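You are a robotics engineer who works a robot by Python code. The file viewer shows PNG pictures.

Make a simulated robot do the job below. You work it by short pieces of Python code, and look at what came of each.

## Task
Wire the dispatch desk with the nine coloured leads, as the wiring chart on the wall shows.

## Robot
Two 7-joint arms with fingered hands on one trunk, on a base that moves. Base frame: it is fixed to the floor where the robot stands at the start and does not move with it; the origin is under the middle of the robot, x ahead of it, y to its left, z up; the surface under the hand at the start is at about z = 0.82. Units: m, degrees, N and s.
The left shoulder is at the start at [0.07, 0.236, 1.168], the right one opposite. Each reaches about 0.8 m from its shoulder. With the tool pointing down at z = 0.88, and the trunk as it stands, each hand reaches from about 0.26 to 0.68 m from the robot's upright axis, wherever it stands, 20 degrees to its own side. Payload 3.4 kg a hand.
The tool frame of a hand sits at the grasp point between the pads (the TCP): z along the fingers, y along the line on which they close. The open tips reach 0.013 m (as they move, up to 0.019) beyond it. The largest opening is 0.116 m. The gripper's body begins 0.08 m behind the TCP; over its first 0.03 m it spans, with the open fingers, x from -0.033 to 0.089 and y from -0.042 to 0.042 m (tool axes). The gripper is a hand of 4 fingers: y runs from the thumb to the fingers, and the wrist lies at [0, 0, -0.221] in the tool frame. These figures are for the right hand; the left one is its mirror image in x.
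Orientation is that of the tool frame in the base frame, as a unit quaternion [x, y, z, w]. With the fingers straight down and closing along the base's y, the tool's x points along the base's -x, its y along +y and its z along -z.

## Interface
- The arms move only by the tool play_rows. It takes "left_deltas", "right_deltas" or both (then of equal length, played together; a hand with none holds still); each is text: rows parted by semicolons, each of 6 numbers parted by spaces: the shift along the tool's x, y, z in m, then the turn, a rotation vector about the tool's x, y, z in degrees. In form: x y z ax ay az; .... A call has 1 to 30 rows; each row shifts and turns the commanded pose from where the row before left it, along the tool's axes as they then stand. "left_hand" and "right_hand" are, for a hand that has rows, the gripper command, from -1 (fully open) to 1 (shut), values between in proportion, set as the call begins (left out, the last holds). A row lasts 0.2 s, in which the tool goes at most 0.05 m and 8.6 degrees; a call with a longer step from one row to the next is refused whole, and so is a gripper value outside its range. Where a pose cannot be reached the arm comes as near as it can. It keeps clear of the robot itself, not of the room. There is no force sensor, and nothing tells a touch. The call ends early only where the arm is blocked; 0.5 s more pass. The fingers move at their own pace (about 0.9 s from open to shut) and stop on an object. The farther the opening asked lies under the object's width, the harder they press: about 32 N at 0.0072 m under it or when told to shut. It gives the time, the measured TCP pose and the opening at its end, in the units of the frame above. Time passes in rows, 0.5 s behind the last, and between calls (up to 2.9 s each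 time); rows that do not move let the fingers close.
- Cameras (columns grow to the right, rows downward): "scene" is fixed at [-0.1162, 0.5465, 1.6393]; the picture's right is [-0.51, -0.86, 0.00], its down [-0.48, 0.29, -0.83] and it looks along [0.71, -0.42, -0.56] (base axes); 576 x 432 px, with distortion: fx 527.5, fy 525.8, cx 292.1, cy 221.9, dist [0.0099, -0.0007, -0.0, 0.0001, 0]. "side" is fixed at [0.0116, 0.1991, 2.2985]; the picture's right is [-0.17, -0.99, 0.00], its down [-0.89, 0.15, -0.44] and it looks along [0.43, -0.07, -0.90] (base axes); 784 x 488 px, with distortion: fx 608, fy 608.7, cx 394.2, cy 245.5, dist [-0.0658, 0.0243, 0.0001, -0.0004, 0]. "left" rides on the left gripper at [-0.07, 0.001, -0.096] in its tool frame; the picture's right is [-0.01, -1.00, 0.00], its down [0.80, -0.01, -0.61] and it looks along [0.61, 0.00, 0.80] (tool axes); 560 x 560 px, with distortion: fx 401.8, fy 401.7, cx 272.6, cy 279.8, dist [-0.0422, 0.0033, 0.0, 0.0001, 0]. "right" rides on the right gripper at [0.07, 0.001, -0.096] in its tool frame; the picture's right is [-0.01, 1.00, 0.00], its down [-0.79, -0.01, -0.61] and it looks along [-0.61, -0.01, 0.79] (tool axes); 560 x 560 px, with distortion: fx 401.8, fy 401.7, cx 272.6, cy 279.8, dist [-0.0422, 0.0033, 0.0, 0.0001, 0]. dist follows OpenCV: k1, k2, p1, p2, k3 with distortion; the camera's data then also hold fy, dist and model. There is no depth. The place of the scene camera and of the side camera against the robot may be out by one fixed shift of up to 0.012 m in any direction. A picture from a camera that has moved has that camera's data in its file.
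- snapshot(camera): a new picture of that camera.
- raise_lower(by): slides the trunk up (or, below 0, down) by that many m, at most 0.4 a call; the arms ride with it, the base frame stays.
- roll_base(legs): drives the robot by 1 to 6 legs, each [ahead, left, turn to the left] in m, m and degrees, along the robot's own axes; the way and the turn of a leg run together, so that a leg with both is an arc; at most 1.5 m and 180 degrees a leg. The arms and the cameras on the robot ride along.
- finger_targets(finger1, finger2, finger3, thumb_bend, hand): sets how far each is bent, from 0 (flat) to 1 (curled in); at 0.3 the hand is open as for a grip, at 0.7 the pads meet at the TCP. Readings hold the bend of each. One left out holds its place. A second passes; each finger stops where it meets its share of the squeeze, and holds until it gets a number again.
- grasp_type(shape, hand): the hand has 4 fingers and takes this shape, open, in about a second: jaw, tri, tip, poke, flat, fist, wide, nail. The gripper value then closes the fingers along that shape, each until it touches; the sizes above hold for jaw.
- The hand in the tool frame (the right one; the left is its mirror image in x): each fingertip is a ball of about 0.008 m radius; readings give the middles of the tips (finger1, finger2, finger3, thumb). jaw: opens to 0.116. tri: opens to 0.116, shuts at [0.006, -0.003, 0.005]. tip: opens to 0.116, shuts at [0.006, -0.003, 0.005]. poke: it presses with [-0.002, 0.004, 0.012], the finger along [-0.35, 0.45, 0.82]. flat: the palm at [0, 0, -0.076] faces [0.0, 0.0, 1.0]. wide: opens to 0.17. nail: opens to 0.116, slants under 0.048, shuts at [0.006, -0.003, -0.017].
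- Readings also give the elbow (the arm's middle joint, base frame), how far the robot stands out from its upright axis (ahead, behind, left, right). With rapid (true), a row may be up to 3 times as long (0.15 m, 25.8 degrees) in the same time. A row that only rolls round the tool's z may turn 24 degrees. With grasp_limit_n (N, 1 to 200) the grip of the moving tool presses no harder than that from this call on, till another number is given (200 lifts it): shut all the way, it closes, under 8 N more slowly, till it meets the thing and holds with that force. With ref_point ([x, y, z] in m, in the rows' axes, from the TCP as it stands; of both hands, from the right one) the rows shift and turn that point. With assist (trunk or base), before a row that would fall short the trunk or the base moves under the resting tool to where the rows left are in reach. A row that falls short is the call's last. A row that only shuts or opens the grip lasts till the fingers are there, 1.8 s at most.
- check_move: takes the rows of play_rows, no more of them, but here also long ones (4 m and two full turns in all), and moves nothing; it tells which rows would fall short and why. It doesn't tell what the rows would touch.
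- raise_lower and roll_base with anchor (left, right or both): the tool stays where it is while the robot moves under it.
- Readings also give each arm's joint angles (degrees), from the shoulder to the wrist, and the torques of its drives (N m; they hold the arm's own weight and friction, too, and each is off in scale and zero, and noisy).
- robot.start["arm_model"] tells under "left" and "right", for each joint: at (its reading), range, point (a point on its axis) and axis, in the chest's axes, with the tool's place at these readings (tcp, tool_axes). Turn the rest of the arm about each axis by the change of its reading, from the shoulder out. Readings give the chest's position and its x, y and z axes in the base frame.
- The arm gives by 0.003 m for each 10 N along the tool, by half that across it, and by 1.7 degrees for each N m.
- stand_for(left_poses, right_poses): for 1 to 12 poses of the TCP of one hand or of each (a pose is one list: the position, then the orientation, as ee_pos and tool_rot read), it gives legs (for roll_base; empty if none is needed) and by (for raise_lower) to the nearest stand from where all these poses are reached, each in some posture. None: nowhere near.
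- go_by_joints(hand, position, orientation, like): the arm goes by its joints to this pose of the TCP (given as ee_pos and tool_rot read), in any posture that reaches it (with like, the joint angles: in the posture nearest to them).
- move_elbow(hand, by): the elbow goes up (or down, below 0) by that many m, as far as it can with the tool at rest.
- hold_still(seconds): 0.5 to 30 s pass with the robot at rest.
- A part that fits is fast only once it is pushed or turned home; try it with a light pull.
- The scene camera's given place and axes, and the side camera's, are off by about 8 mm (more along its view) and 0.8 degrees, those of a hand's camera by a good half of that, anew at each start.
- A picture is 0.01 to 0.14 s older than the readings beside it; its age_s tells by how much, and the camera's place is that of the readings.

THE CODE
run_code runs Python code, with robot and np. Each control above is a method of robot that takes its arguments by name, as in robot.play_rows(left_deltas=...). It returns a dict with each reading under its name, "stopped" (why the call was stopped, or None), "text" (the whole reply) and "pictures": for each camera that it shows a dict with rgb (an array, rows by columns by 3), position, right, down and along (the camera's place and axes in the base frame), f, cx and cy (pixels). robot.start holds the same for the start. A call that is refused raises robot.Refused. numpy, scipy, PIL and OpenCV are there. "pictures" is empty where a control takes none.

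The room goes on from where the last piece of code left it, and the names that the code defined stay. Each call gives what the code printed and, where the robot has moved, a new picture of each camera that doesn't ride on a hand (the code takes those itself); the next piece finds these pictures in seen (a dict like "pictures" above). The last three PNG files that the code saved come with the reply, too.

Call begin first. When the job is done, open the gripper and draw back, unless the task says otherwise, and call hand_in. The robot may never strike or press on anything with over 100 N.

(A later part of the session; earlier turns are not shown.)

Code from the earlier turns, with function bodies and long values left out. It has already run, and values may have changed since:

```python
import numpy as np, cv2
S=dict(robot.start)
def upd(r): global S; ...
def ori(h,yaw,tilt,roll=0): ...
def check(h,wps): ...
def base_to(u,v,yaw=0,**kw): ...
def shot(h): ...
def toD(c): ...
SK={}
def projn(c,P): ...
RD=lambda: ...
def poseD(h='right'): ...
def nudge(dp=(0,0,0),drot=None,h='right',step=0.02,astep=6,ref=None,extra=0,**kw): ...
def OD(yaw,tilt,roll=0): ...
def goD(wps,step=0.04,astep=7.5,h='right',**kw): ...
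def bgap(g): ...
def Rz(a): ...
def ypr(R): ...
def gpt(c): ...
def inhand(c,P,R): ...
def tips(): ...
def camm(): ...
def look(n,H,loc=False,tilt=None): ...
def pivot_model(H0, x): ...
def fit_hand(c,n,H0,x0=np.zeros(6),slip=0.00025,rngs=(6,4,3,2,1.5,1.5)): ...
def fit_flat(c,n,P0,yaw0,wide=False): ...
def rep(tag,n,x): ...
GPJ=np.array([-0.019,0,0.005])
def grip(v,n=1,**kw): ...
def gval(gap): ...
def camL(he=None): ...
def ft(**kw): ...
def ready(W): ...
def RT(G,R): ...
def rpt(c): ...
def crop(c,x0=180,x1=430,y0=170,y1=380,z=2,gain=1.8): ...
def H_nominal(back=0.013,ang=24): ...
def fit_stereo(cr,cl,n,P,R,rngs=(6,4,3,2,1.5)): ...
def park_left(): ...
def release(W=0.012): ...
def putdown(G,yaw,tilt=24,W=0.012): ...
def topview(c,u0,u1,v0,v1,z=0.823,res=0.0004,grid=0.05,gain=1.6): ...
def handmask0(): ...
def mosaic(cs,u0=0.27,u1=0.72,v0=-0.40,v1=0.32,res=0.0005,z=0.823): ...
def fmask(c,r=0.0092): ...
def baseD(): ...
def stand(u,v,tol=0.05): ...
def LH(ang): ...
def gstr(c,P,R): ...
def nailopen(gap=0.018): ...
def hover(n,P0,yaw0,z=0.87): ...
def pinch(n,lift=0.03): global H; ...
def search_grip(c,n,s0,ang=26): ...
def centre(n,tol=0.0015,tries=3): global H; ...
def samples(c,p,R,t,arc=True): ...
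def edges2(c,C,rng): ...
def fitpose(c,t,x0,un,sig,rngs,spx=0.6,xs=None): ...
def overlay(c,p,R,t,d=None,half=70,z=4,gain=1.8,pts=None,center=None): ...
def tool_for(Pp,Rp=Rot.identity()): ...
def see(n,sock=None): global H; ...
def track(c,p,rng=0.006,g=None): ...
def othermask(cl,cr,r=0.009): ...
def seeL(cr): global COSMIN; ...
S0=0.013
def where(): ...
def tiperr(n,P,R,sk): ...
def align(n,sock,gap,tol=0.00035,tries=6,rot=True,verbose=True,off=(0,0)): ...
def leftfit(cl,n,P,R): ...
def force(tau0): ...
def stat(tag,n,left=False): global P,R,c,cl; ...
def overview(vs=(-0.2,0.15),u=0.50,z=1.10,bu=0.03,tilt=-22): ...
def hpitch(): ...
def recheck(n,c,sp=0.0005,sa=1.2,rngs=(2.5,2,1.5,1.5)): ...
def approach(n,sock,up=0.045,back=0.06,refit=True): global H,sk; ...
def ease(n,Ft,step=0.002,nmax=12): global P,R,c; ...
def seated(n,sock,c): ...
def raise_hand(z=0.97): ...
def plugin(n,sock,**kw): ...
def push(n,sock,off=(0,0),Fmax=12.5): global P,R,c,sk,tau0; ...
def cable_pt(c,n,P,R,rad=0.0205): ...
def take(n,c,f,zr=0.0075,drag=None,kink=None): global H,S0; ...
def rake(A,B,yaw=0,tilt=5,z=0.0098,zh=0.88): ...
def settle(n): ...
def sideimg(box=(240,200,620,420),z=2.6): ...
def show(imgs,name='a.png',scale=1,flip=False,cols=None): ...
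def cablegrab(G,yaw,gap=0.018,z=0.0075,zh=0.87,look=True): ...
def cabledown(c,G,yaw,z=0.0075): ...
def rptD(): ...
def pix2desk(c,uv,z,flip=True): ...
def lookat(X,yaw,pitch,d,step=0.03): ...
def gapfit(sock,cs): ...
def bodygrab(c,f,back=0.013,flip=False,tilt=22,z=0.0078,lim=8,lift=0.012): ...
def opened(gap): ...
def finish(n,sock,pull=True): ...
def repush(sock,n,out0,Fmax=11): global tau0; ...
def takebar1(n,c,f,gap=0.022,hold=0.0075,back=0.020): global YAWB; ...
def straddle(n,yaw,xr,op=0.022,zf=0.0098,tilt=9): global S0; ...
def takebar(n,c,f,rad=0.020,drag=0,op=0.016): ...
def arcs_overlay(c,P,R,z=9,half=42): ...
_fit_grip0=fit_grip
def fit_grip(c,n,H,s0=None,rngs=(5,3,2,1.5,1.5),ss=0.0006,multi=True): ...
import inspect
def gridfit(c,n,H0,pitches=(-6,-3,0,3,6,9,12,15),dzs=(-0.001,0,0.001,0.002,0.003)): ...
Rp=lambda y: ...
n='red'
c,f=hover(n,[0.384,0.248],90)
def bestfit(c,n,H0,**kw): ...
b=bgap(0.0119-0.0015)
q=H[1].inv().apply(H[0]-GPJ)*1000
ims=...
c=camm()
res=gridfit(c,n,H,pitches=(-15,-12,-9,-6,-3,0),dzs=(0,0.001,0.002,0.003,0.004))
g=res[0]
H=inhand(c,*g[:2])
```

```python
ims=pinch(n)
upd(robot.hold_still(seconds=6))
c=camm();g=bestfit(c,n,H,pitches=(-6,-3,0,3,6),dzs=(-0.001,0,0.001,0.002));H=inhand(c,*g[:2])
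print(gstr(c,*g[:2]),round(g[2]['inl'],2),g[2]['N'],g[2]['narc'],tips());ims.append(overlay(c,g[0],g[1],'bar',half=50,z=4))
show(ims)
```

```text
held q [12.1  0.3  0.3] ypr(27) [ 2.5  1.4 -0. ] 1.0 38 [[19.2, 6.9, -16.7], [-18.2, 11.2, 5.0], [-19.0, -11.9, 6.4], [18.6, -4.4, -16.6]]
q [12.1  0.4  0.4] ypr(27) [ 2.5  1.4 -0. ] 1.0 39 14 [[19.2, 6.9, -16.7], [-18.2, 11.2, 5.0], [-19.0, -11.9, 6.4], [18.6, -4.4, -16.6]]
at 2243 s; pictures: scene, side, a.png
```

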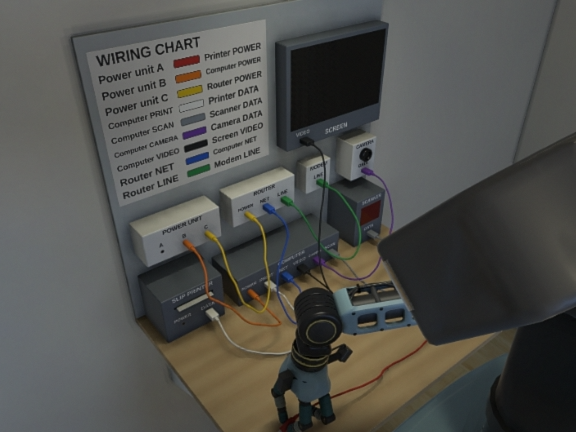

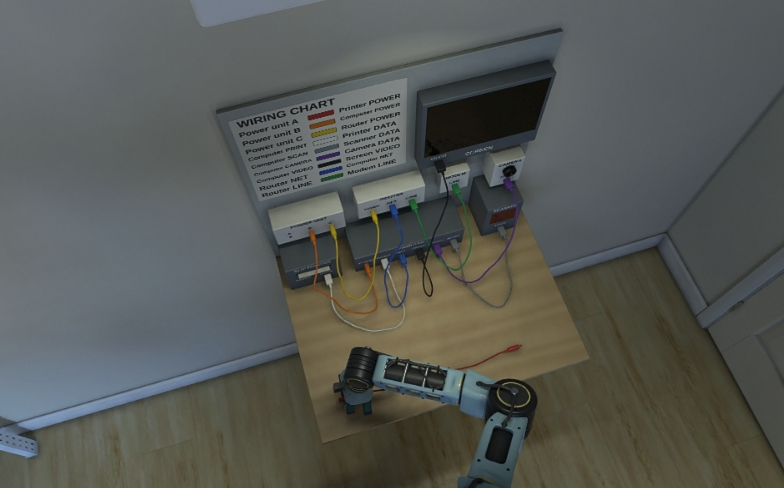

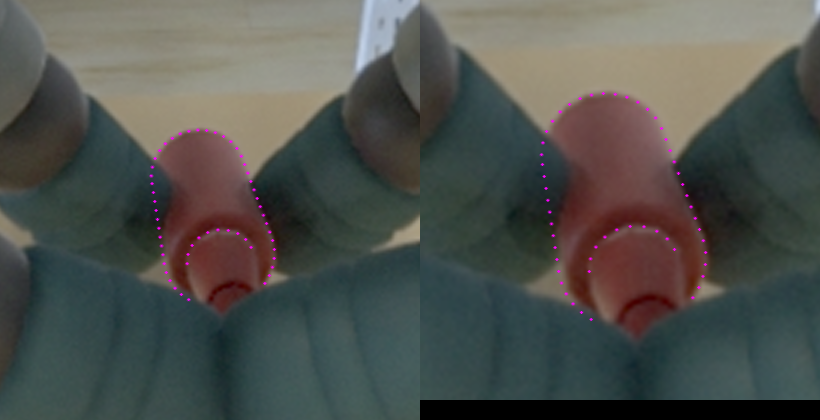

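```python
goD([tool_for([0.405,0.33,0.865],Rz(87))],step=0.015,astep=5)
base_to(-0.02,0.48,anchor='right')
goD([tool_for([0.43,0.425,0.865],Rz(83))],step=0.015,astep=5)
s1=sideimg((240,200,620,460),2.4)
goD([tool_for([0.52,0.405,0.865],Rz(50))],step=0.015,astep=5)
base_to(0.10,0.50,anchor='right')
goD([tool_for([0.59,0.35,0.865],Rz(15)),tool_for([0.625,0.31,0.865],Rz(0))],step=0.015,astep=5)
base_to(0.17,0.44,anchor='right')
c,g=see(n);print(gstr(c,*g[:2]),round(g[2]['inl'],2),g[2]['N'],g[2]['narc'],tips(),S['right_joint angles'])
show([s1,overlay(c,g[0],g[1],'bar',half=50,z=4),c['rgb'][::-1,::-1]])
```

```text
q [12.1  0.3  0.2] ypr(27) [ 2.1  2.  -0. ] 1.0 35 13 [[19.2, 6.9, -16.7], [-18.8, 10.4, 6.6], [-19.0, -11.9, 6.4], [18.6, -4.4, -16.6]] [24.1, 39.8, -61.5, 120.5, 13.6, -83.7, -22.4]
at 2261 s; pictures: scene, side, a.png
```

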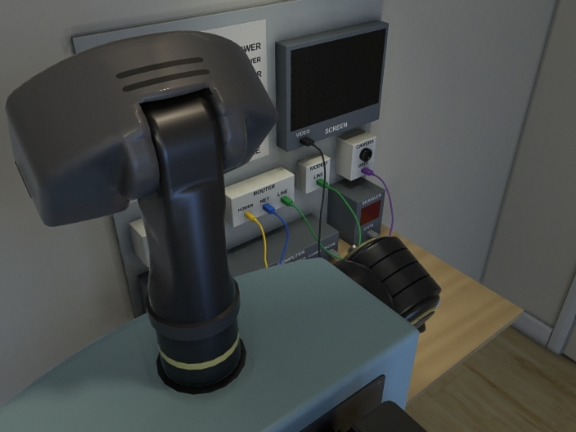

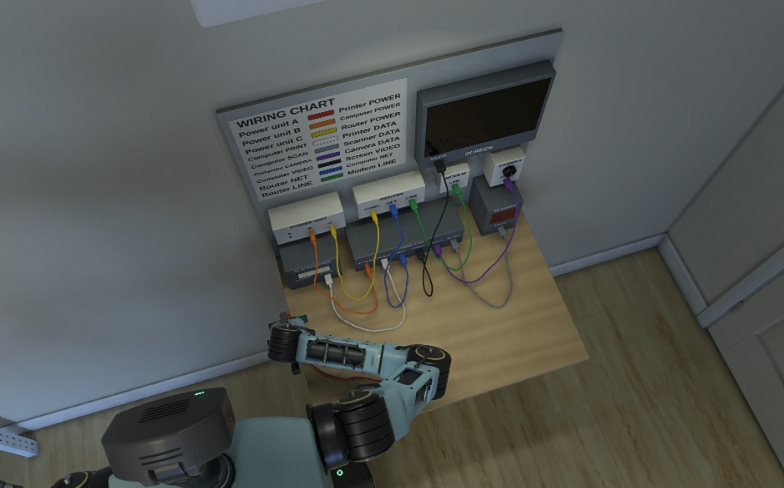

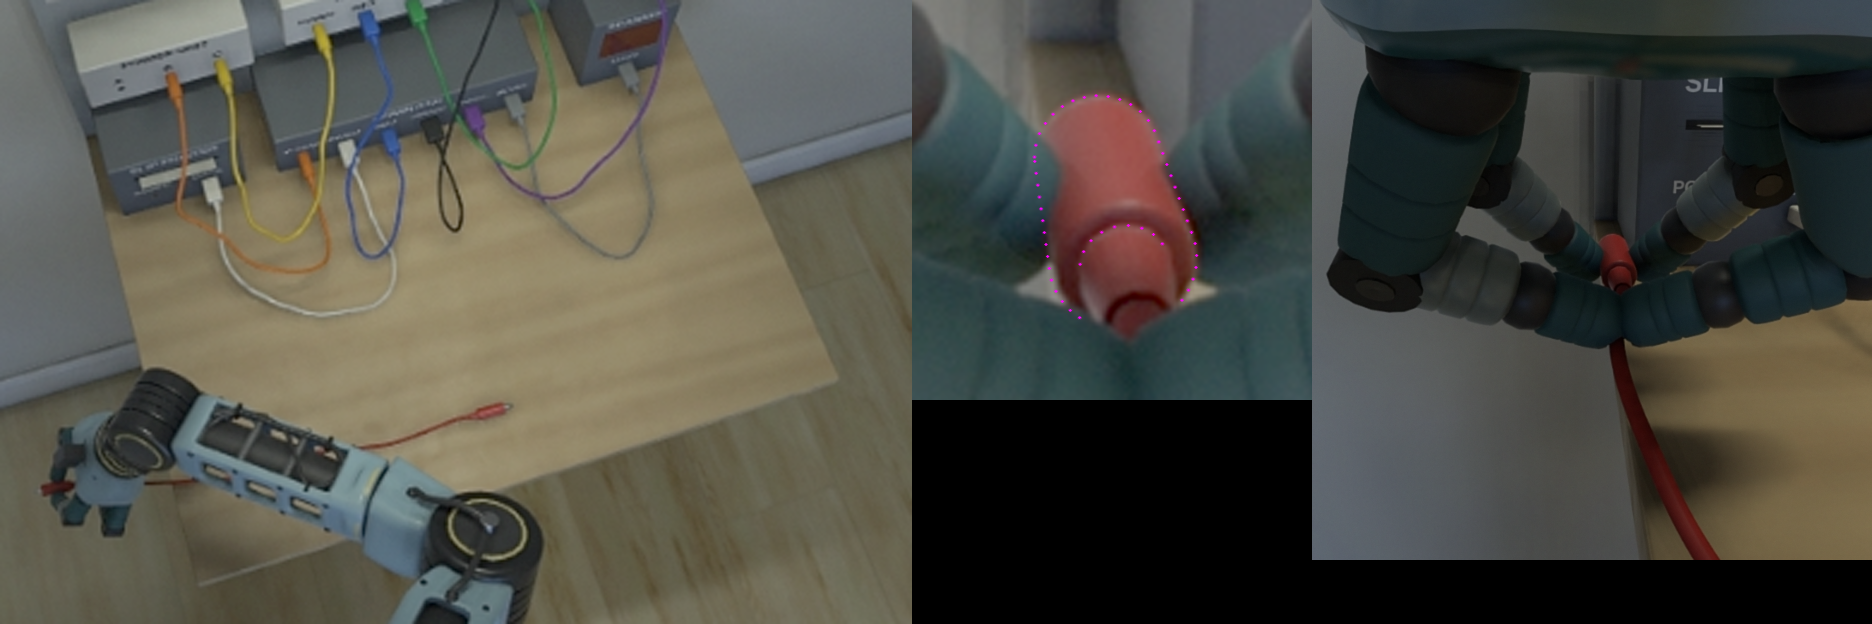

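```python
goD([tool_for([0.668,0.305,0.863],Rz(0)),tool_for([0.668,0.25,0.863],Rz(0))],step=0.012,astep=5)
c,g=see(n);print(gstr(c,*g[:2]),round(g[2]['inl'],2),g[2]['N'],g[2]['narc'],tips(),S['right_joint angles'],c['n'],g[0])
show([overlay(c,g[0],g[1],'bar',half=50,z=4),crop(c,0,560,0,560,z=1),sideimg((260,220,420,400),3.5)])
```

```text
q [12.1  0.4 -0.6] ypr(27) [ 1.8 -2.4 -0. ] 0.9 37 14 [[19.2, 6.9, -16.7], [-18.8, 10.4, 6.6], [-19.0, -11.9, 6.4], [18.6, -4.4, -16.6]] [25.4, 47.7, -55.8, 115.8, 22.1, -73.6, -29.4] 5 [0.6683 0.2501 0.8635]
at 2267 s; pictures: scene, side, a.png
```

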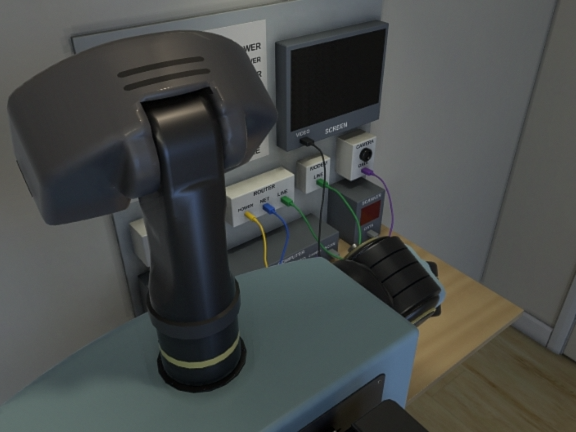

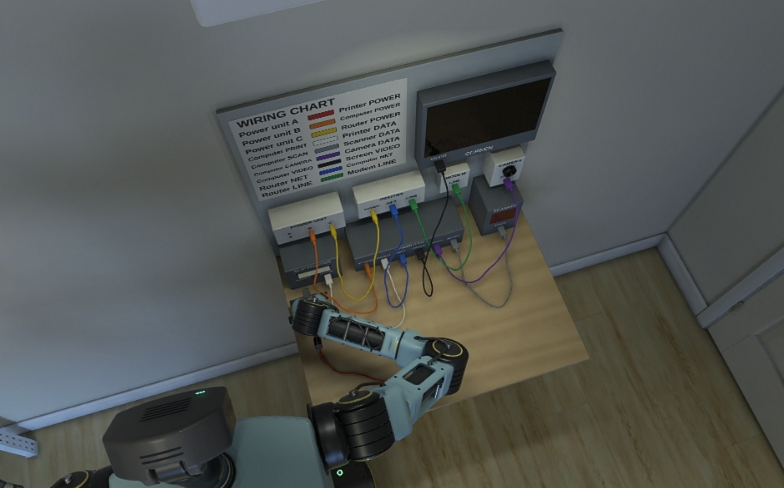

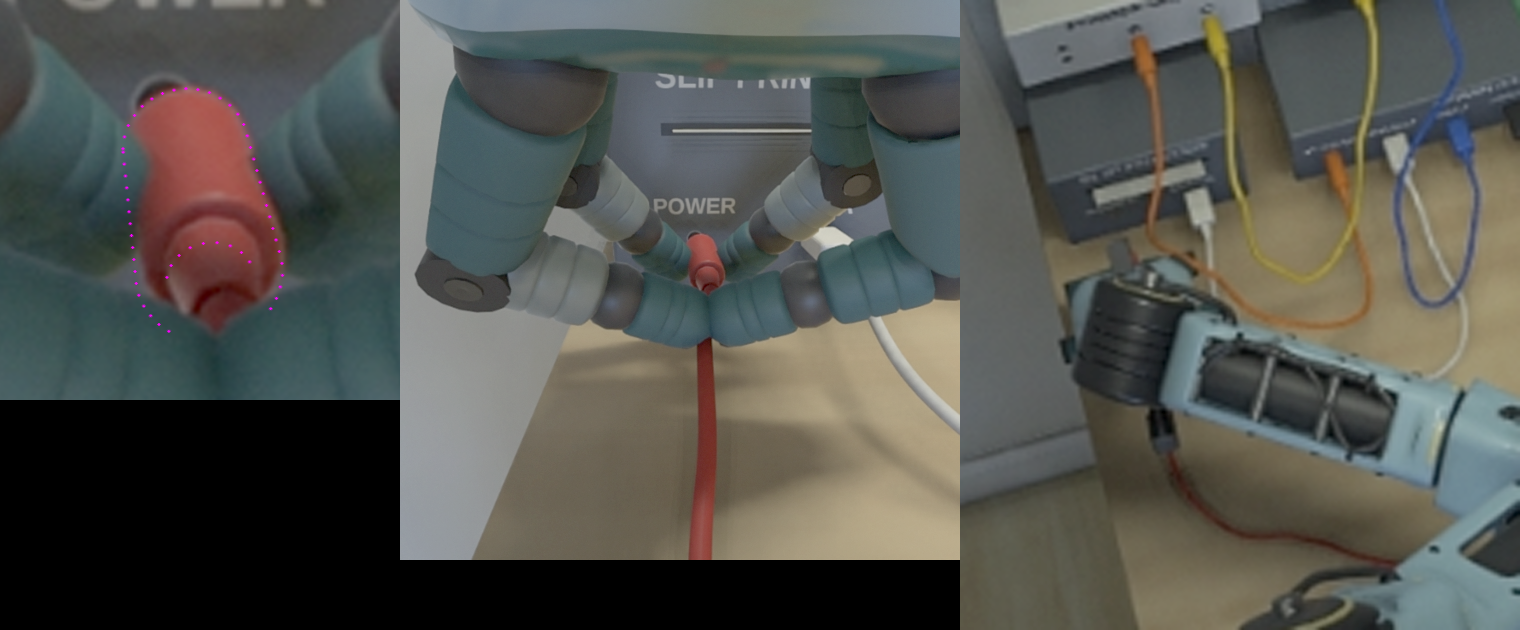

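```python
res=gridfit(c,n,H,pitches=(0,2,3,4,5,6,8),dzs=(-0.0005,0,0.0005,0.001))
seen_=set()
res.sort(key=lambda r:-(r[2]['N']*r[2]['inl']+r[2]['narc']))
uq=[]
for g in res:
    k=round(ypr(OD(0,27)*inhand(c,*g[:2])[1])[1]*2)
    if k not in seen_: seen_.add(k);uq.append(g);print(gstr(c,*g[:2]),round(g[2]['inl'],2),g[2]['N'],g[2]['narc'])
show([overlay(c,g[0],g[1],'bar',half=45,z=5) for g in uq[:4]])
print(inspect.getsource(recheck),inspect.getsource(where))
```

```text
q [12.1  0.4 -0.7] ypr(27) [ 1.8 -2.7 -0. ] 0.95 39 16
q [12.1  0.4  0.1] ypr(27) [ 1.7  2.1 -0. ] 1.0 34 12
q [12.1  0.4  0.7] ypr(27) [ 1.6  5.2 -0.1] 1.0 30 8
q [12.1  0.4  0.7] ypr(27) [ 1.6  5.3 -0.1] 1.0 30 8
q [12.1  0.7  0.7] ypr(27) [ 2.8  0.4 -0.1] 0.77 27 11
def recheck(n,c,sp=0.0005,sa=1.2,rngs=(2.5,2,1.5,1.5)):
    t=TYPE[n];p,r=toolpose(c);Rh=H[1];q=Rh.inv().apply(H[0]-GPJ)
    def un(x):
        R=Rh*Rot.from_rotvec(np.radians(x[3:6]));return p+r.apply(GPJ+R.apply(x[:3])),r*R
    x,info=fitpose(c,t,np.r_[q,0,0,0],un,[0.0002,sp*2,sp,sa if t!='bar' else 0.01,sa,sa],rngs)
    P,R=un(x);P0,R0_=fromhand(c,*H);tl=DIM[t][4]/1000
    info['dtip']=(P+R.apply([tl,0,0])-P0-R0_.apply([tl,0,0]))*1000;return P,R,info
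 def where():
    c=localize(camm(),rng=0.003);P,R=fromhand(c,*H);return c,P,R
at 2267 s; pictures: a.png
```

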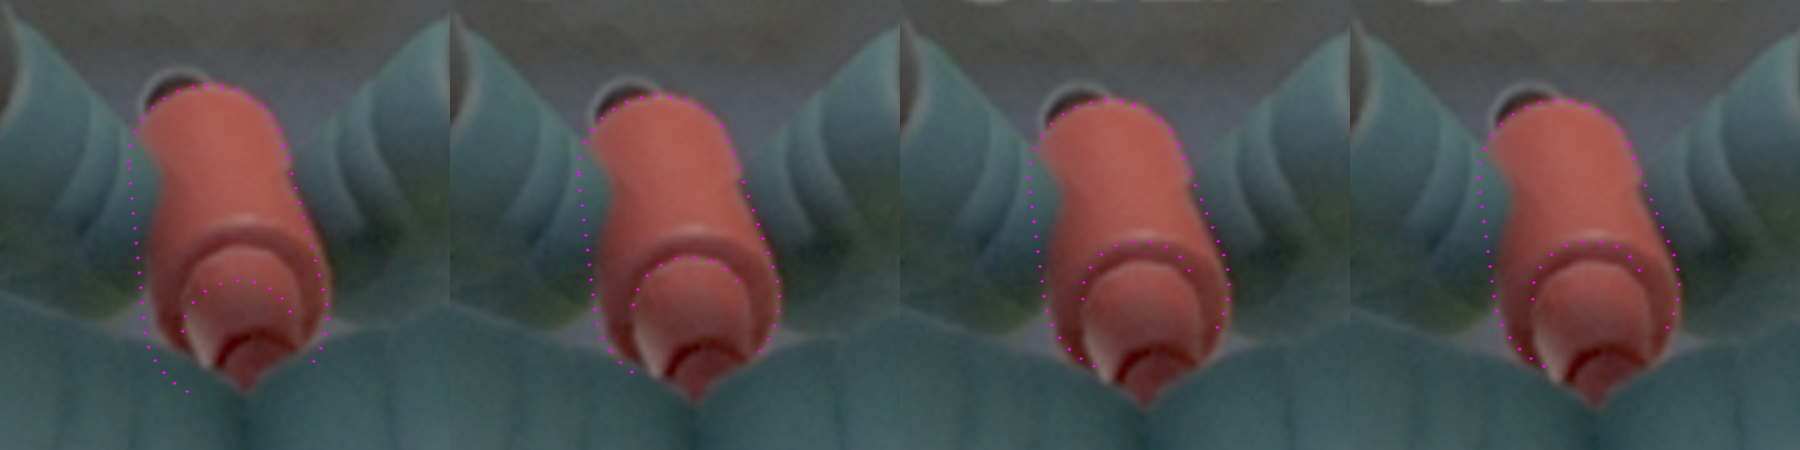

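```python
H=inhand(c,*uq[1][:2])
a,c,g=approach(n,'pPOWER',up=0.007,back=0.038,refit=False)
show(a)
```

```text
high q [12.1  0.4  0.1] ypr(27) [ 1.7  2.1 -0. ] -> q [12.1  0.4 -0.7] ypr(27) [ 1.6 -3.1 -0. ] 0.9 36 13 q [25.3, 47.4, -56.1, 115.3, 21.2, -73.4, -29.3]
align 2 n 5 gap 21.0 tip err [-0.5 -0.3] ang [ 0.   0.1 -0.2]
near dtip [-0.   -0.03  0.02] q [12.1  0.4  0.1] ypr(27) [ 1.7  2.1 -0. ] 1.0 34 12
at 2274 s; pictures: scene, side, a.png
```

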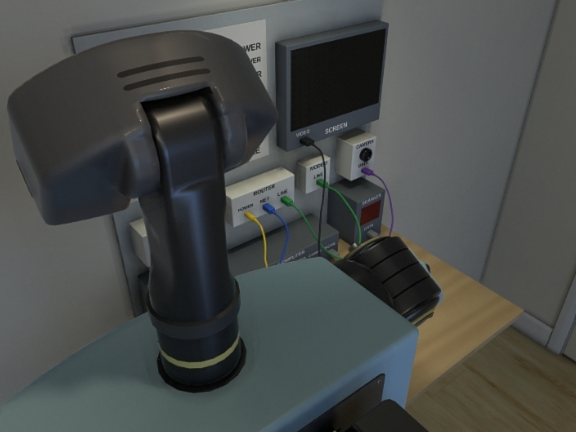

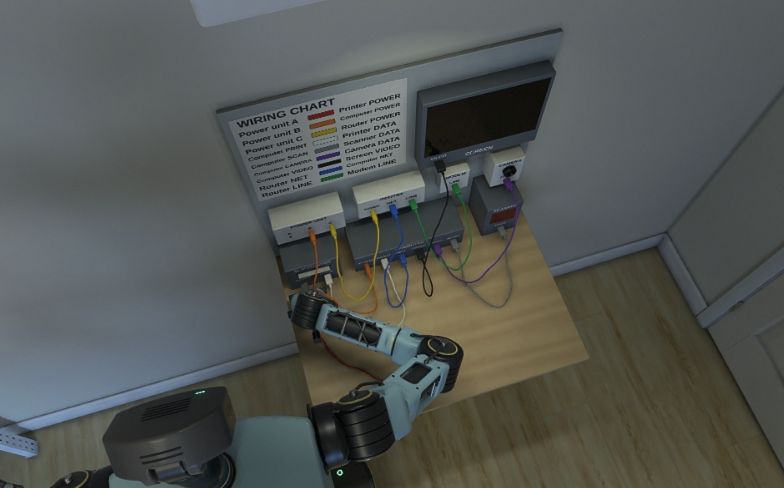

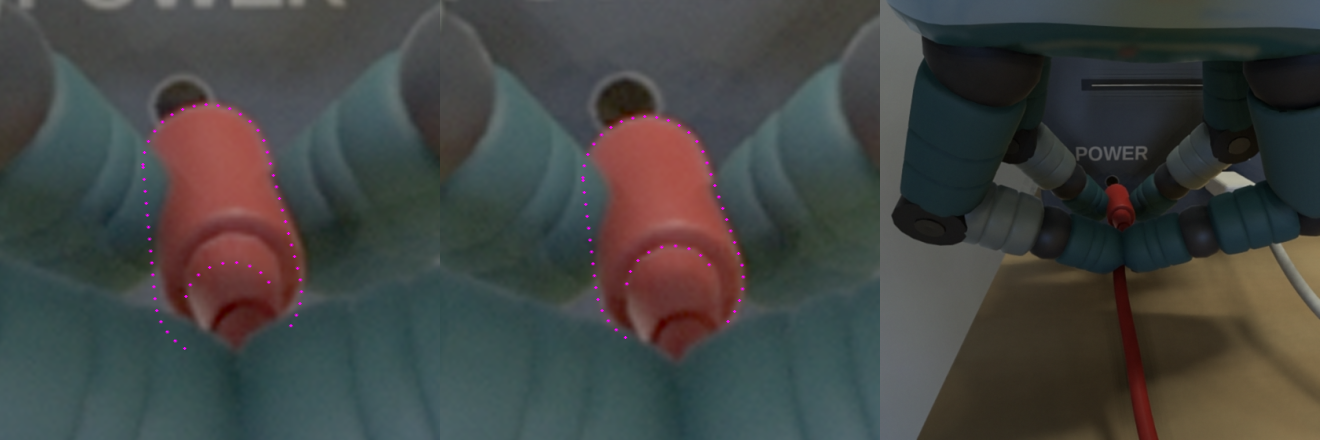

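```python
c,P,R=where();s=SK['pPOWER']
pts=[projn(c,s+[0,0.0036*np.cos(a),0.0036*np.sin(a)]) for a in np.linspace(0,2*np.pi,12,endpoint=False)]
show([overlay(c,P,R,'bar',half=40,z=6,pts=pts,center=projn(c,s))]);print(c['n'])
```

```text
5
at 2277 s; pictures: a.png
```

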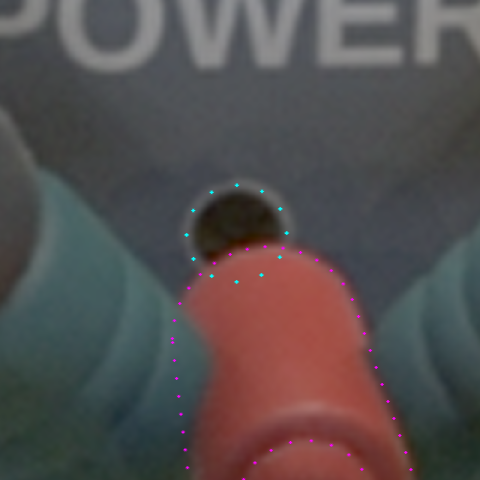

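```python
show(plugin(n,'pPOWER'))
```

```text
align 1 n 4 gap 15.8 tip err [-0.15  0.34] ang [ 0.   0.1 -0.2]
BLOCKED at the mouth
11.3(0.3,-0.5)F1 11.3(0.4,0.2)F1 9.6(0.0,-0.1)F5 9.6(0.2,-0.1)F5 8.1(0.1,0.6)F7 7.6(0.0,0.6)F9 NOT SURE
at 2286 s; pictures: scene, side, a.png
```

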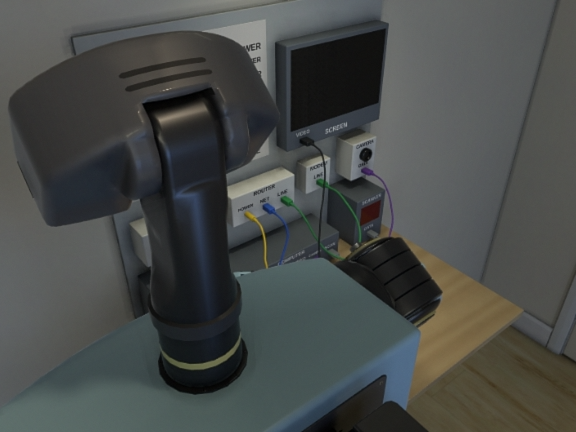

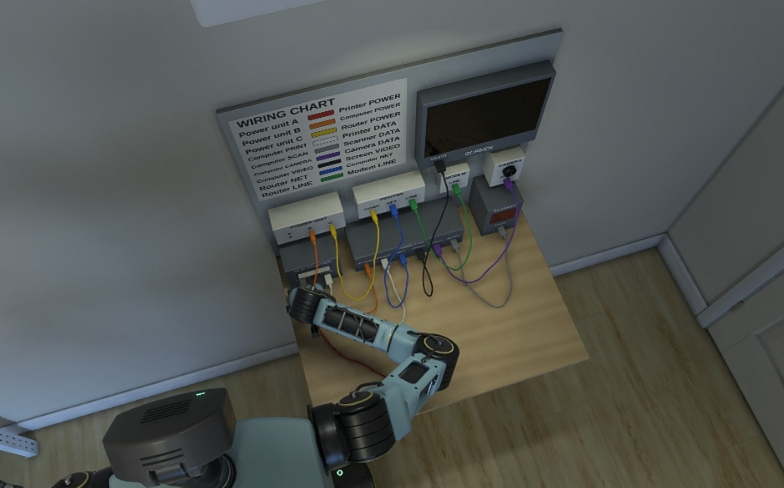

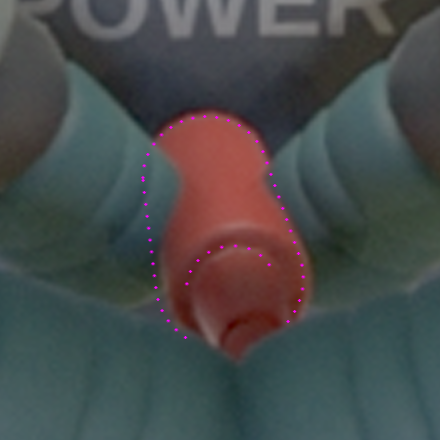

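```python
cb=c;print(tips())
gb=recheck(n,cb);print('blocked',gb[2]['dtip'].round(2),gstr(cb,*gb[:2]))
nudge((-0.012,0,0),step=0.004)
c,P,R=where();g=recheck(n,c);print(g[2]['dtip'].round(2),gstr(c,*g[:2]),round(g[2]['inl'],2),g[2]['N'],tips(),'gap',s[0]-P[0],c['n'])
pts=[projn(c,s+[0,0.0036*np.cos(a),0.0036*np.sin(a)]) for a in np.linspace(0,2*np.pi,12,endpoint=False)]
show([crop(cb,200,410,170,380,z=2.5),overlay(c,P,R,'bar',half=50,z=5,pts=pts),crop(cb,0,560,0,560,z=1)])
```

```text
[[19.2, 6.9, -16.7], [-19.4, 10.2, 5.1], [-19.3, -9.8, 5.3], [18.6, -4.4, -16.6]]
blocked [-0.01 -0.02  0.41] q [12.1  0.1  0.3] ypr(27) [ 2.4  1.4 -0. ]
[-0.    0.06  0.79] q [12.1  0.3  0.5] ypr(27) [ 2.1  0.9 -0. ] 1.0 30 [[19.2, 6.9, -16.7], [-19.4, 10.2, 5.1], [-19.3, -9.8, 5.3], [18.6, -4.4, -16.6]] gap 0.015067083226962041 4
at 2288 s; pictures: scene, side, a.png
```

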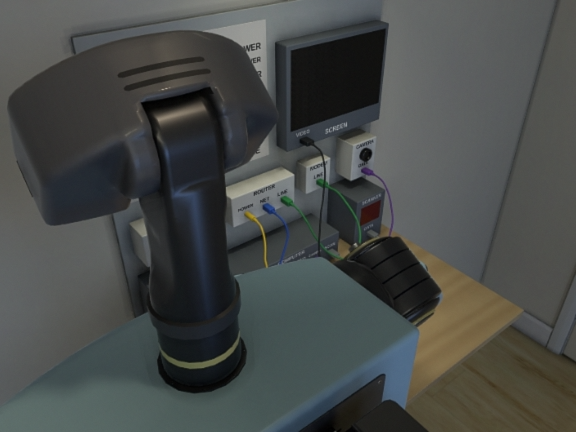

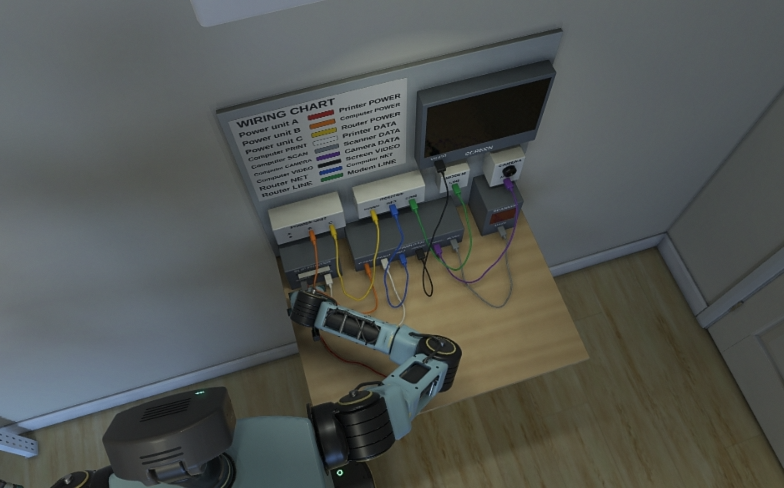

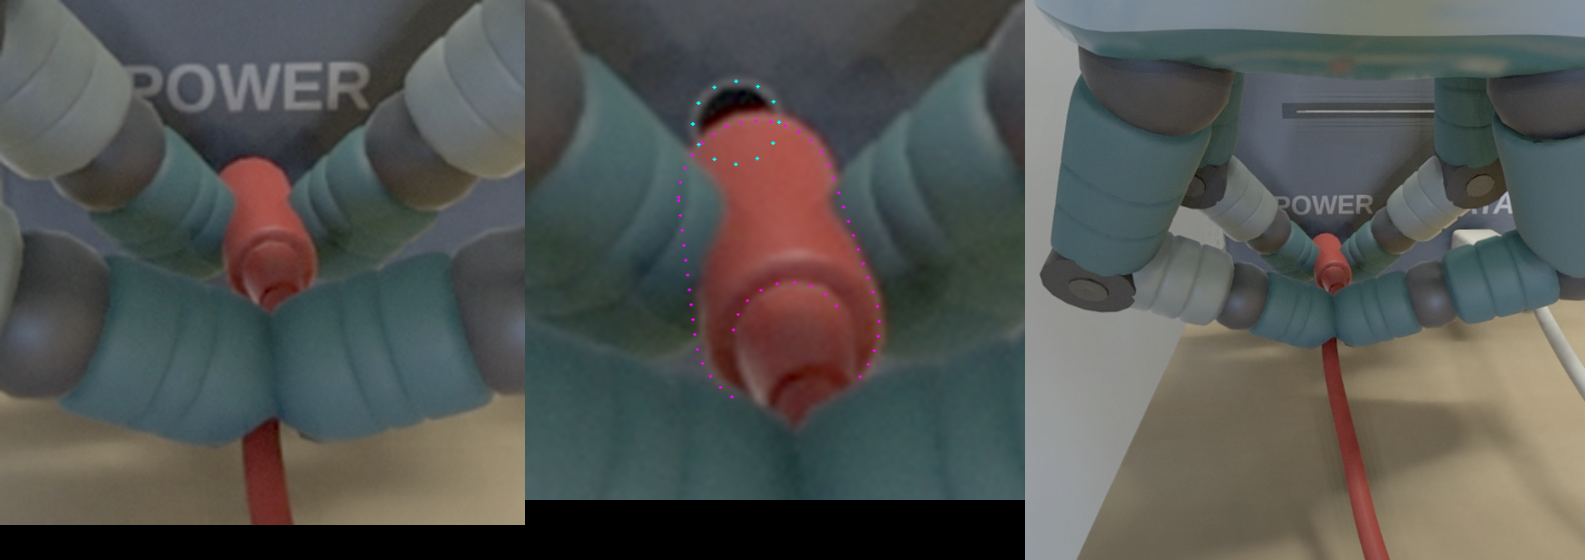

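```python
p,r=poseD('left');print(p,r.as_matrix().round(2),S['left_joint angles'],S['left_shape'],baseD(),[k for k in S.keys()])
```

```text
[0.3935 0.9591 1.0253] [[ 0.7  -0.71  0.06]
 [-0.71 -0.71 -0.06]
 [ 0.09  0.   -1.  ]] [41.3, 137.8, -71.3, 123.1, -62.6, 55.9, 27.5] jaw [0.1691 0.4402] ['stopped', 'text', 'clock', 'left_ee_pos', 'left_tool_rot', 'left_gripper_width', 'left_shape', 'left_bend', 'left_fingertips', 'left_joint angles', 'left_joint torques', 'left_elbow', 'right_ee_pos', 'right_tool_rot', 'right_gripper_width', 'right_shape', 'right_bend', 'right_fingertips', 'right_joint angles', 'right_joint torques', 'right_elbow', 'trunk travel left (down, up)', 'robot x, y, heading', 'stands out', 'chest position', 'chest axes', 'pictures', 'arm_model', "right joints allow a turn about the tool's z of", "left joints allow a turn about the tool's z of", 'left hand out of reach, approached as far as the arm can', 'cut short']
at 2288 s; pictures: none, as the robot has not moved
```

```python
def lookL(X,yaw,pitch,d,off=0):
    Rr=ori('left',yaw,52.3-pitch);dirn=Rz(yaw).apply([np.cos(np.radians(pitch+off)),0,-np.sin(np.radians(pitch+off))])
    pc=np.array(X)-dirn*d;return (pc-Rr.apply([-0.07,0,-0.096]),Rr)
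PL0=poseD('left');QL0=list(S['left_joint angles'])
w=lookL(s,-68,3,0.275,off=3);print(w[0],S['left_gripper_width'])
w1=(np.array([0.52,0.70,1.0]),ori('left',-55,25));w2=(w[0]+[-0.02,0.08,0.03],w[1])
Ri=RD().inv()
print(check('left',[(Ri.apply(p),Ri*r) for p,r in [w1,w2,w]])['text'])
```

```text
[0.6493 0.3934 0.874 ] 0.1159
every row is in reach
left fingertips at the last pose, as now bent (base frame): [[0.529, 0.449, 0.855], [0.541, 0.427, 0.884], [0.656, 0.492, 0.884], [0.644, 0.514, 0.856]]
at 2291 s; pictures: scene, side
```

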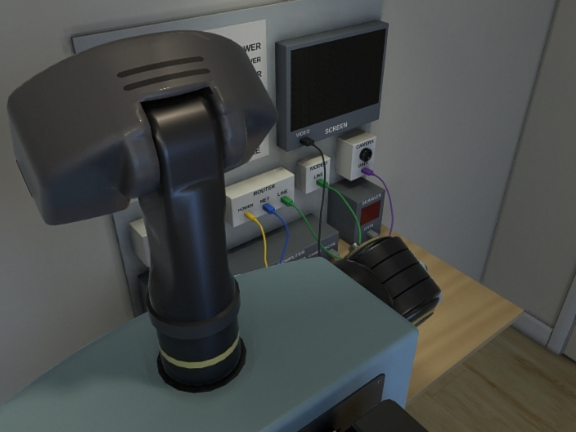

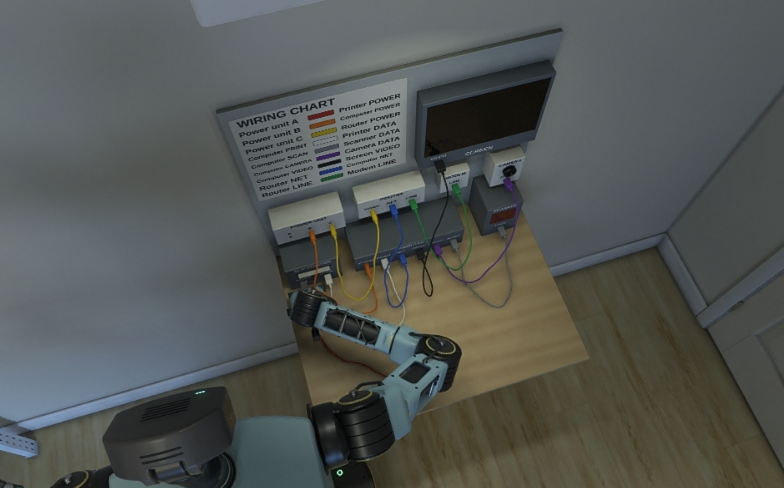

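```python
goD([w1,w2],h='left');goD([w],h='left',step=0.02)
def camL(): return toD(shot('left'))
cl=camL();c,P,R=where();print('gap',s[0]-P[0],tiperr(n,P,R,s))
u=projn(cl,s);print(u,cl['position'])
def zoomL(cl,X,half=35,z=10):
    u=projn(cl,X);x0,y0=int(u[0])-half,int(u[1])-half
    im=cl['rgb'][y0:y0+2*half,x0:x0+2*half];im=np.clip(255*(im/255.)**(1/1.6),0,255).astype(np.uint8)
    return cv2.resize(im,None,fx=z,fy=z,interpolation=cv2.INTER_CUBIC)[::-1,::-1]
show([cl['rgb'][::-1,::-1],zoomL(cl,s)])
```

```text
gap 0.015033450138945303 [-0.0061 -0.0009 -0.0005]
[272.7964 259.5219] [0.6045 0.5009 0.8836]
at 2299 s; pictures: scene, side, a.png
```

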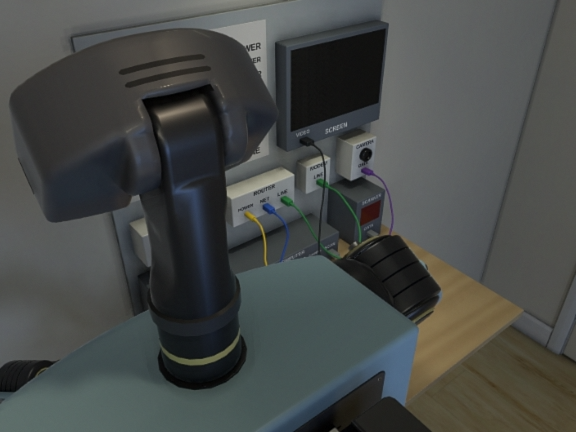

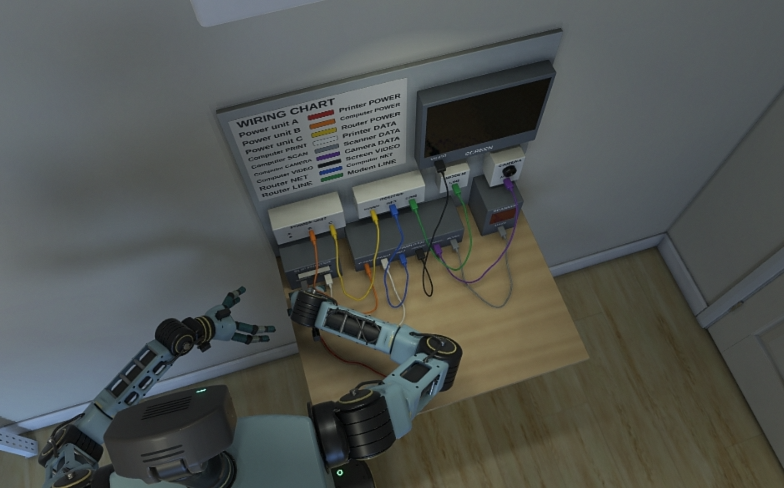

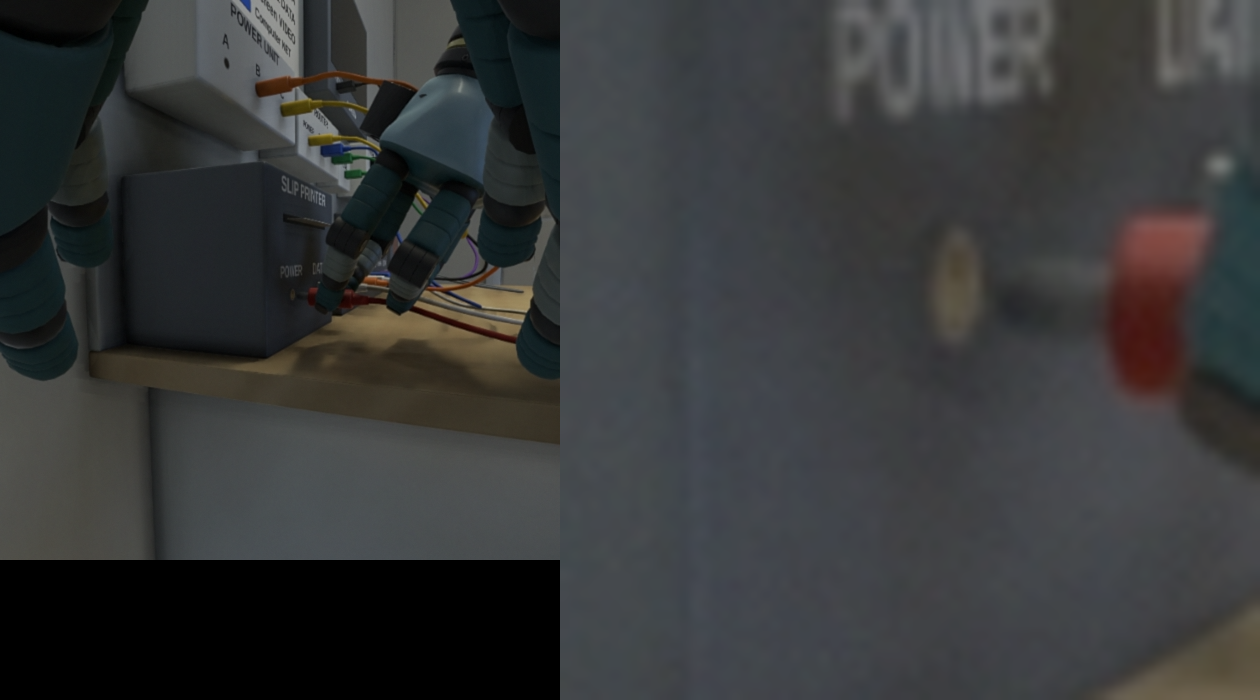

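```python
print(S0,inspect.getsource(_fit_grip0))
S0old=S0
def Lpts(cl,P,R,uh):
    # circles of the plug, shifted so that the socket lands on the seen hole uh
    d=uh-projn(cl,s);A=np.linspace(0,2*np.pi,20,endpoint=False)
    X=[P+R.apply([x,r*np.cos(a),r*np.sin(a)]) for x,r in [(0,0.00595),(0.0077,0.0027)] for a in A]+[s+[0,0.0036*np.cos(a),0.0036*np.sin(a)] for a in A]
    return projn(cl,np.array(X))+d
def drawL(cl,P,R,uh,half=22,z=14):
    x0,y0=int(uh[0])-half-8,int(uh[1])-half
    im=cl['rgb'][y0:y0+2*half,x0:x0+2*half];im=np.clip(255*(im/255.)**(1/1.6),0,255).astype(np.uint8)
    im=cv2.resize(im,None,fx=z,fy=z,interpolation=cv2.INTER_CUBIC)
    for u in Lpts(cl,P,R,uh): cv2.circle(im,(int((u[0]-x0+0.5)*z),int((u[1]-y0+0.5)*z)),2,(0,255,255),-1)
    return im[::-1,::-1]
u=projn(cl,s);x0,y0=int(u[0])-35,int(u[1])-35
uh=np.array([x0+(700-(955-560))/10-0.5,y0+(700-287)/10-0.5]);print(uh)
ims=[]
for ds in (0.0,0.0018):
    q=H[1].inv().apply(H[0]-GPJ)+[ds,0,0.0004-ds*0.45];Hs=(GPJ+H[1].apply(q),H[1])
    g=_fit_grip0(c,n,Hs,S0old+ds,(2,1.5,1.5),0.0003,False);print(ds,gstr(c,*g[:2]),g[2]['inl'],g[2]['N'],g[2]['narc'],tiperr(n,g[0],g[1],s)*1000)
    ims+=[drawL(cl,g[0],g[1],uh),overlay(c,g[0],g[1],'bar',half=38,z=5)]
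show(ims,cols=4)
```

```text
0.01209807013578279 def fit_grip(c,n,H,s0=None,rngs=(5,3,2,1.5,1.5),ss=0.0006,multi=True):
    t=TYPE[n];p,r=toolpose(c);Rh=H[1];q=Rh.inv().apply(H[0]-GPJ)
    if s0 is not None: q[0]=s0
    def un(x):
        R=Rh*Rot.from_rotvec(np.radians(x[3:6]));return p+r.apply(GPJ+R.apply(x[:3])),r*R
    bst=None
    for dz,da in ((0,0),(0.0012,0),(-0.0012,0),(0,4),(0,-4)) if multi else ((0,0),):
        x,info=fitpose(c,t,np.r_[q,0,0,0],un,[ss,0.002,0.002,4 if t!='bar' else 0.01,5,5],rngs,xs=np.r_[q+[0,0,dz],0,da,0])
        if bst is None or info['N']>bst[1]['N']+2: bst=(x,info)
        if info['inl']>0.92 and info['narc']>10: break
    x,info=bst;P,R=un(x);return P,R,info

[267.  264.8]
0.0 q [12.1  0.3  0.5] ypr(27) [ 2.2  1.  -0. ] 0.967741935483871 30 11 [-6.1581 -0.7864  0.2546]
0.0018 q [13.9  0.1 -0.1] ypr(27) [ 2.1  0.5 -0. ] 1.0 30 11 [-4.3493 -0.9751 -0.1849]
at 2299 s; pictures: a.png
```

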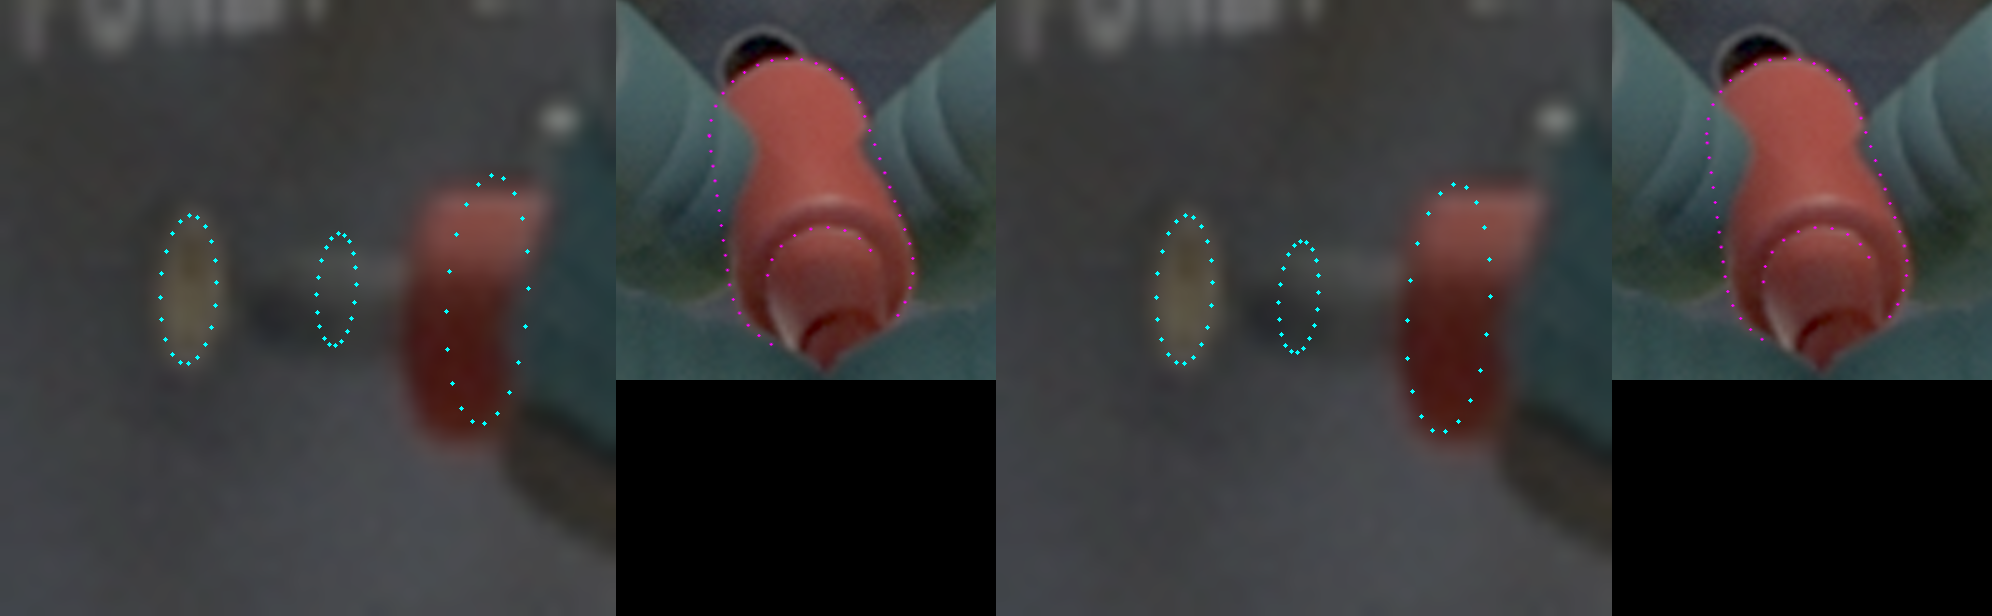

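```python
ds=0.0023;S0=S0old+ds
q=H[1].inv().apply(H[0]-GPJ)+[ds,0,0.0004-ds*0.45];Hs=(GPJ+H[1].apply(q),H[1])
g=_fit_grip0(c,n,Hs,S0,(2,1.5,1.5),0.0003,False);H=inhand(c,*g[:2]);print(gstr(c,*g[:2]))
c,P,R=align(n,'pPOWER',0.0089+0.0045,tol=0.0003,off=(0,0.0003))
cl=camL();g=recheck(n,c);print(g[2]['dtip'],tiperr(n,P,R,s)*1000)
pts=[projn(c,s+[0,0.0036*np.cos(a),0.0036*np.sin(a)]) for a in np.linspace(0,2*np.pi,12,endpoint=False)]
show([drawL(cl,P,R,uh),overlay(c,P,R,'bar',half=45,z=6,pts=pts)])
```

```text
q [14.4  0.1 -0.3] ypr(27) [ 2.1  0.4 -0. ]
align 6 n 4 gap 13.1 tip err [-0.28  0.04] ang [ 0.  -0.2  0.2]
[ 0.0007 -0.054  -0.0288] [-4.2172 -0.2767  0.3402]
at 2306 s; pictures: scene, side, a.png
```

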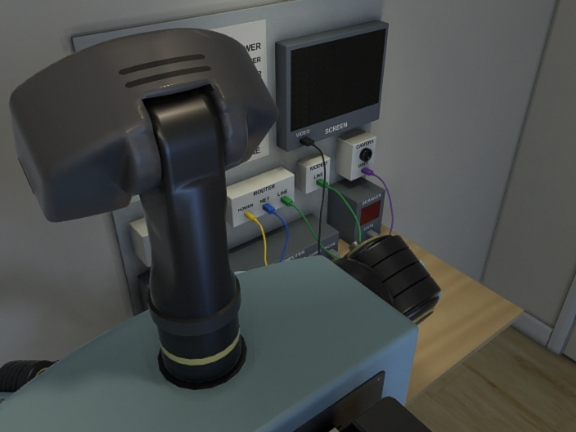

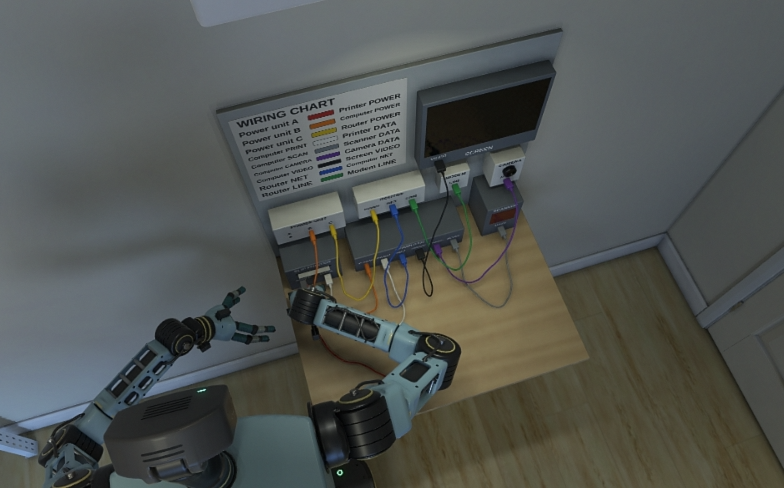

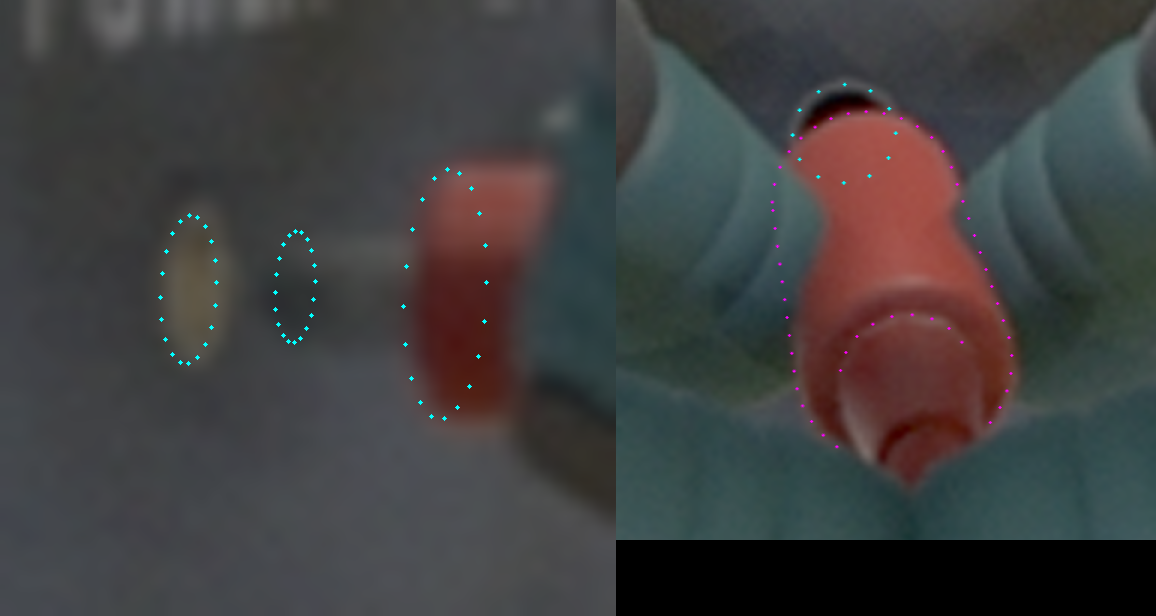

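```python
ok=push(n,'pPOWER',off=(0.0001,0.0001))
cl=camL();print(tips())
show([drawL(cl,P,R,uh),overlay(c,P,R,'bar',half=45,z=6)])
```

```text
align 1 n 4 gap 15.5 tip err [ 0.28 -0.17] ang [ 0.  -0.2  0.1]
10.2(0.7,0.6)F2 9.7(0.4,0.2)F2 7.5(0.1,-0.5)F4 6.1(-0.2,-0.4)F7 5.3(0.2,0.2)F8 4.8(-0.1,-0.6)F10 3.9(-0.0,-0.2)F11 1.1(0.3,-0.2)F9 SNAP -0.1(-0.0,-0.1)F9 0.3(0.6,-0.3)F10 OK
[[19.2, 6.9, -16.7], [-19.0, 8.8, 4.6], [-19.3, -9.8, 5.3], [18.6, -4.4, -16.6]]
at 2320 s; pictures: scene, side, a.png
```

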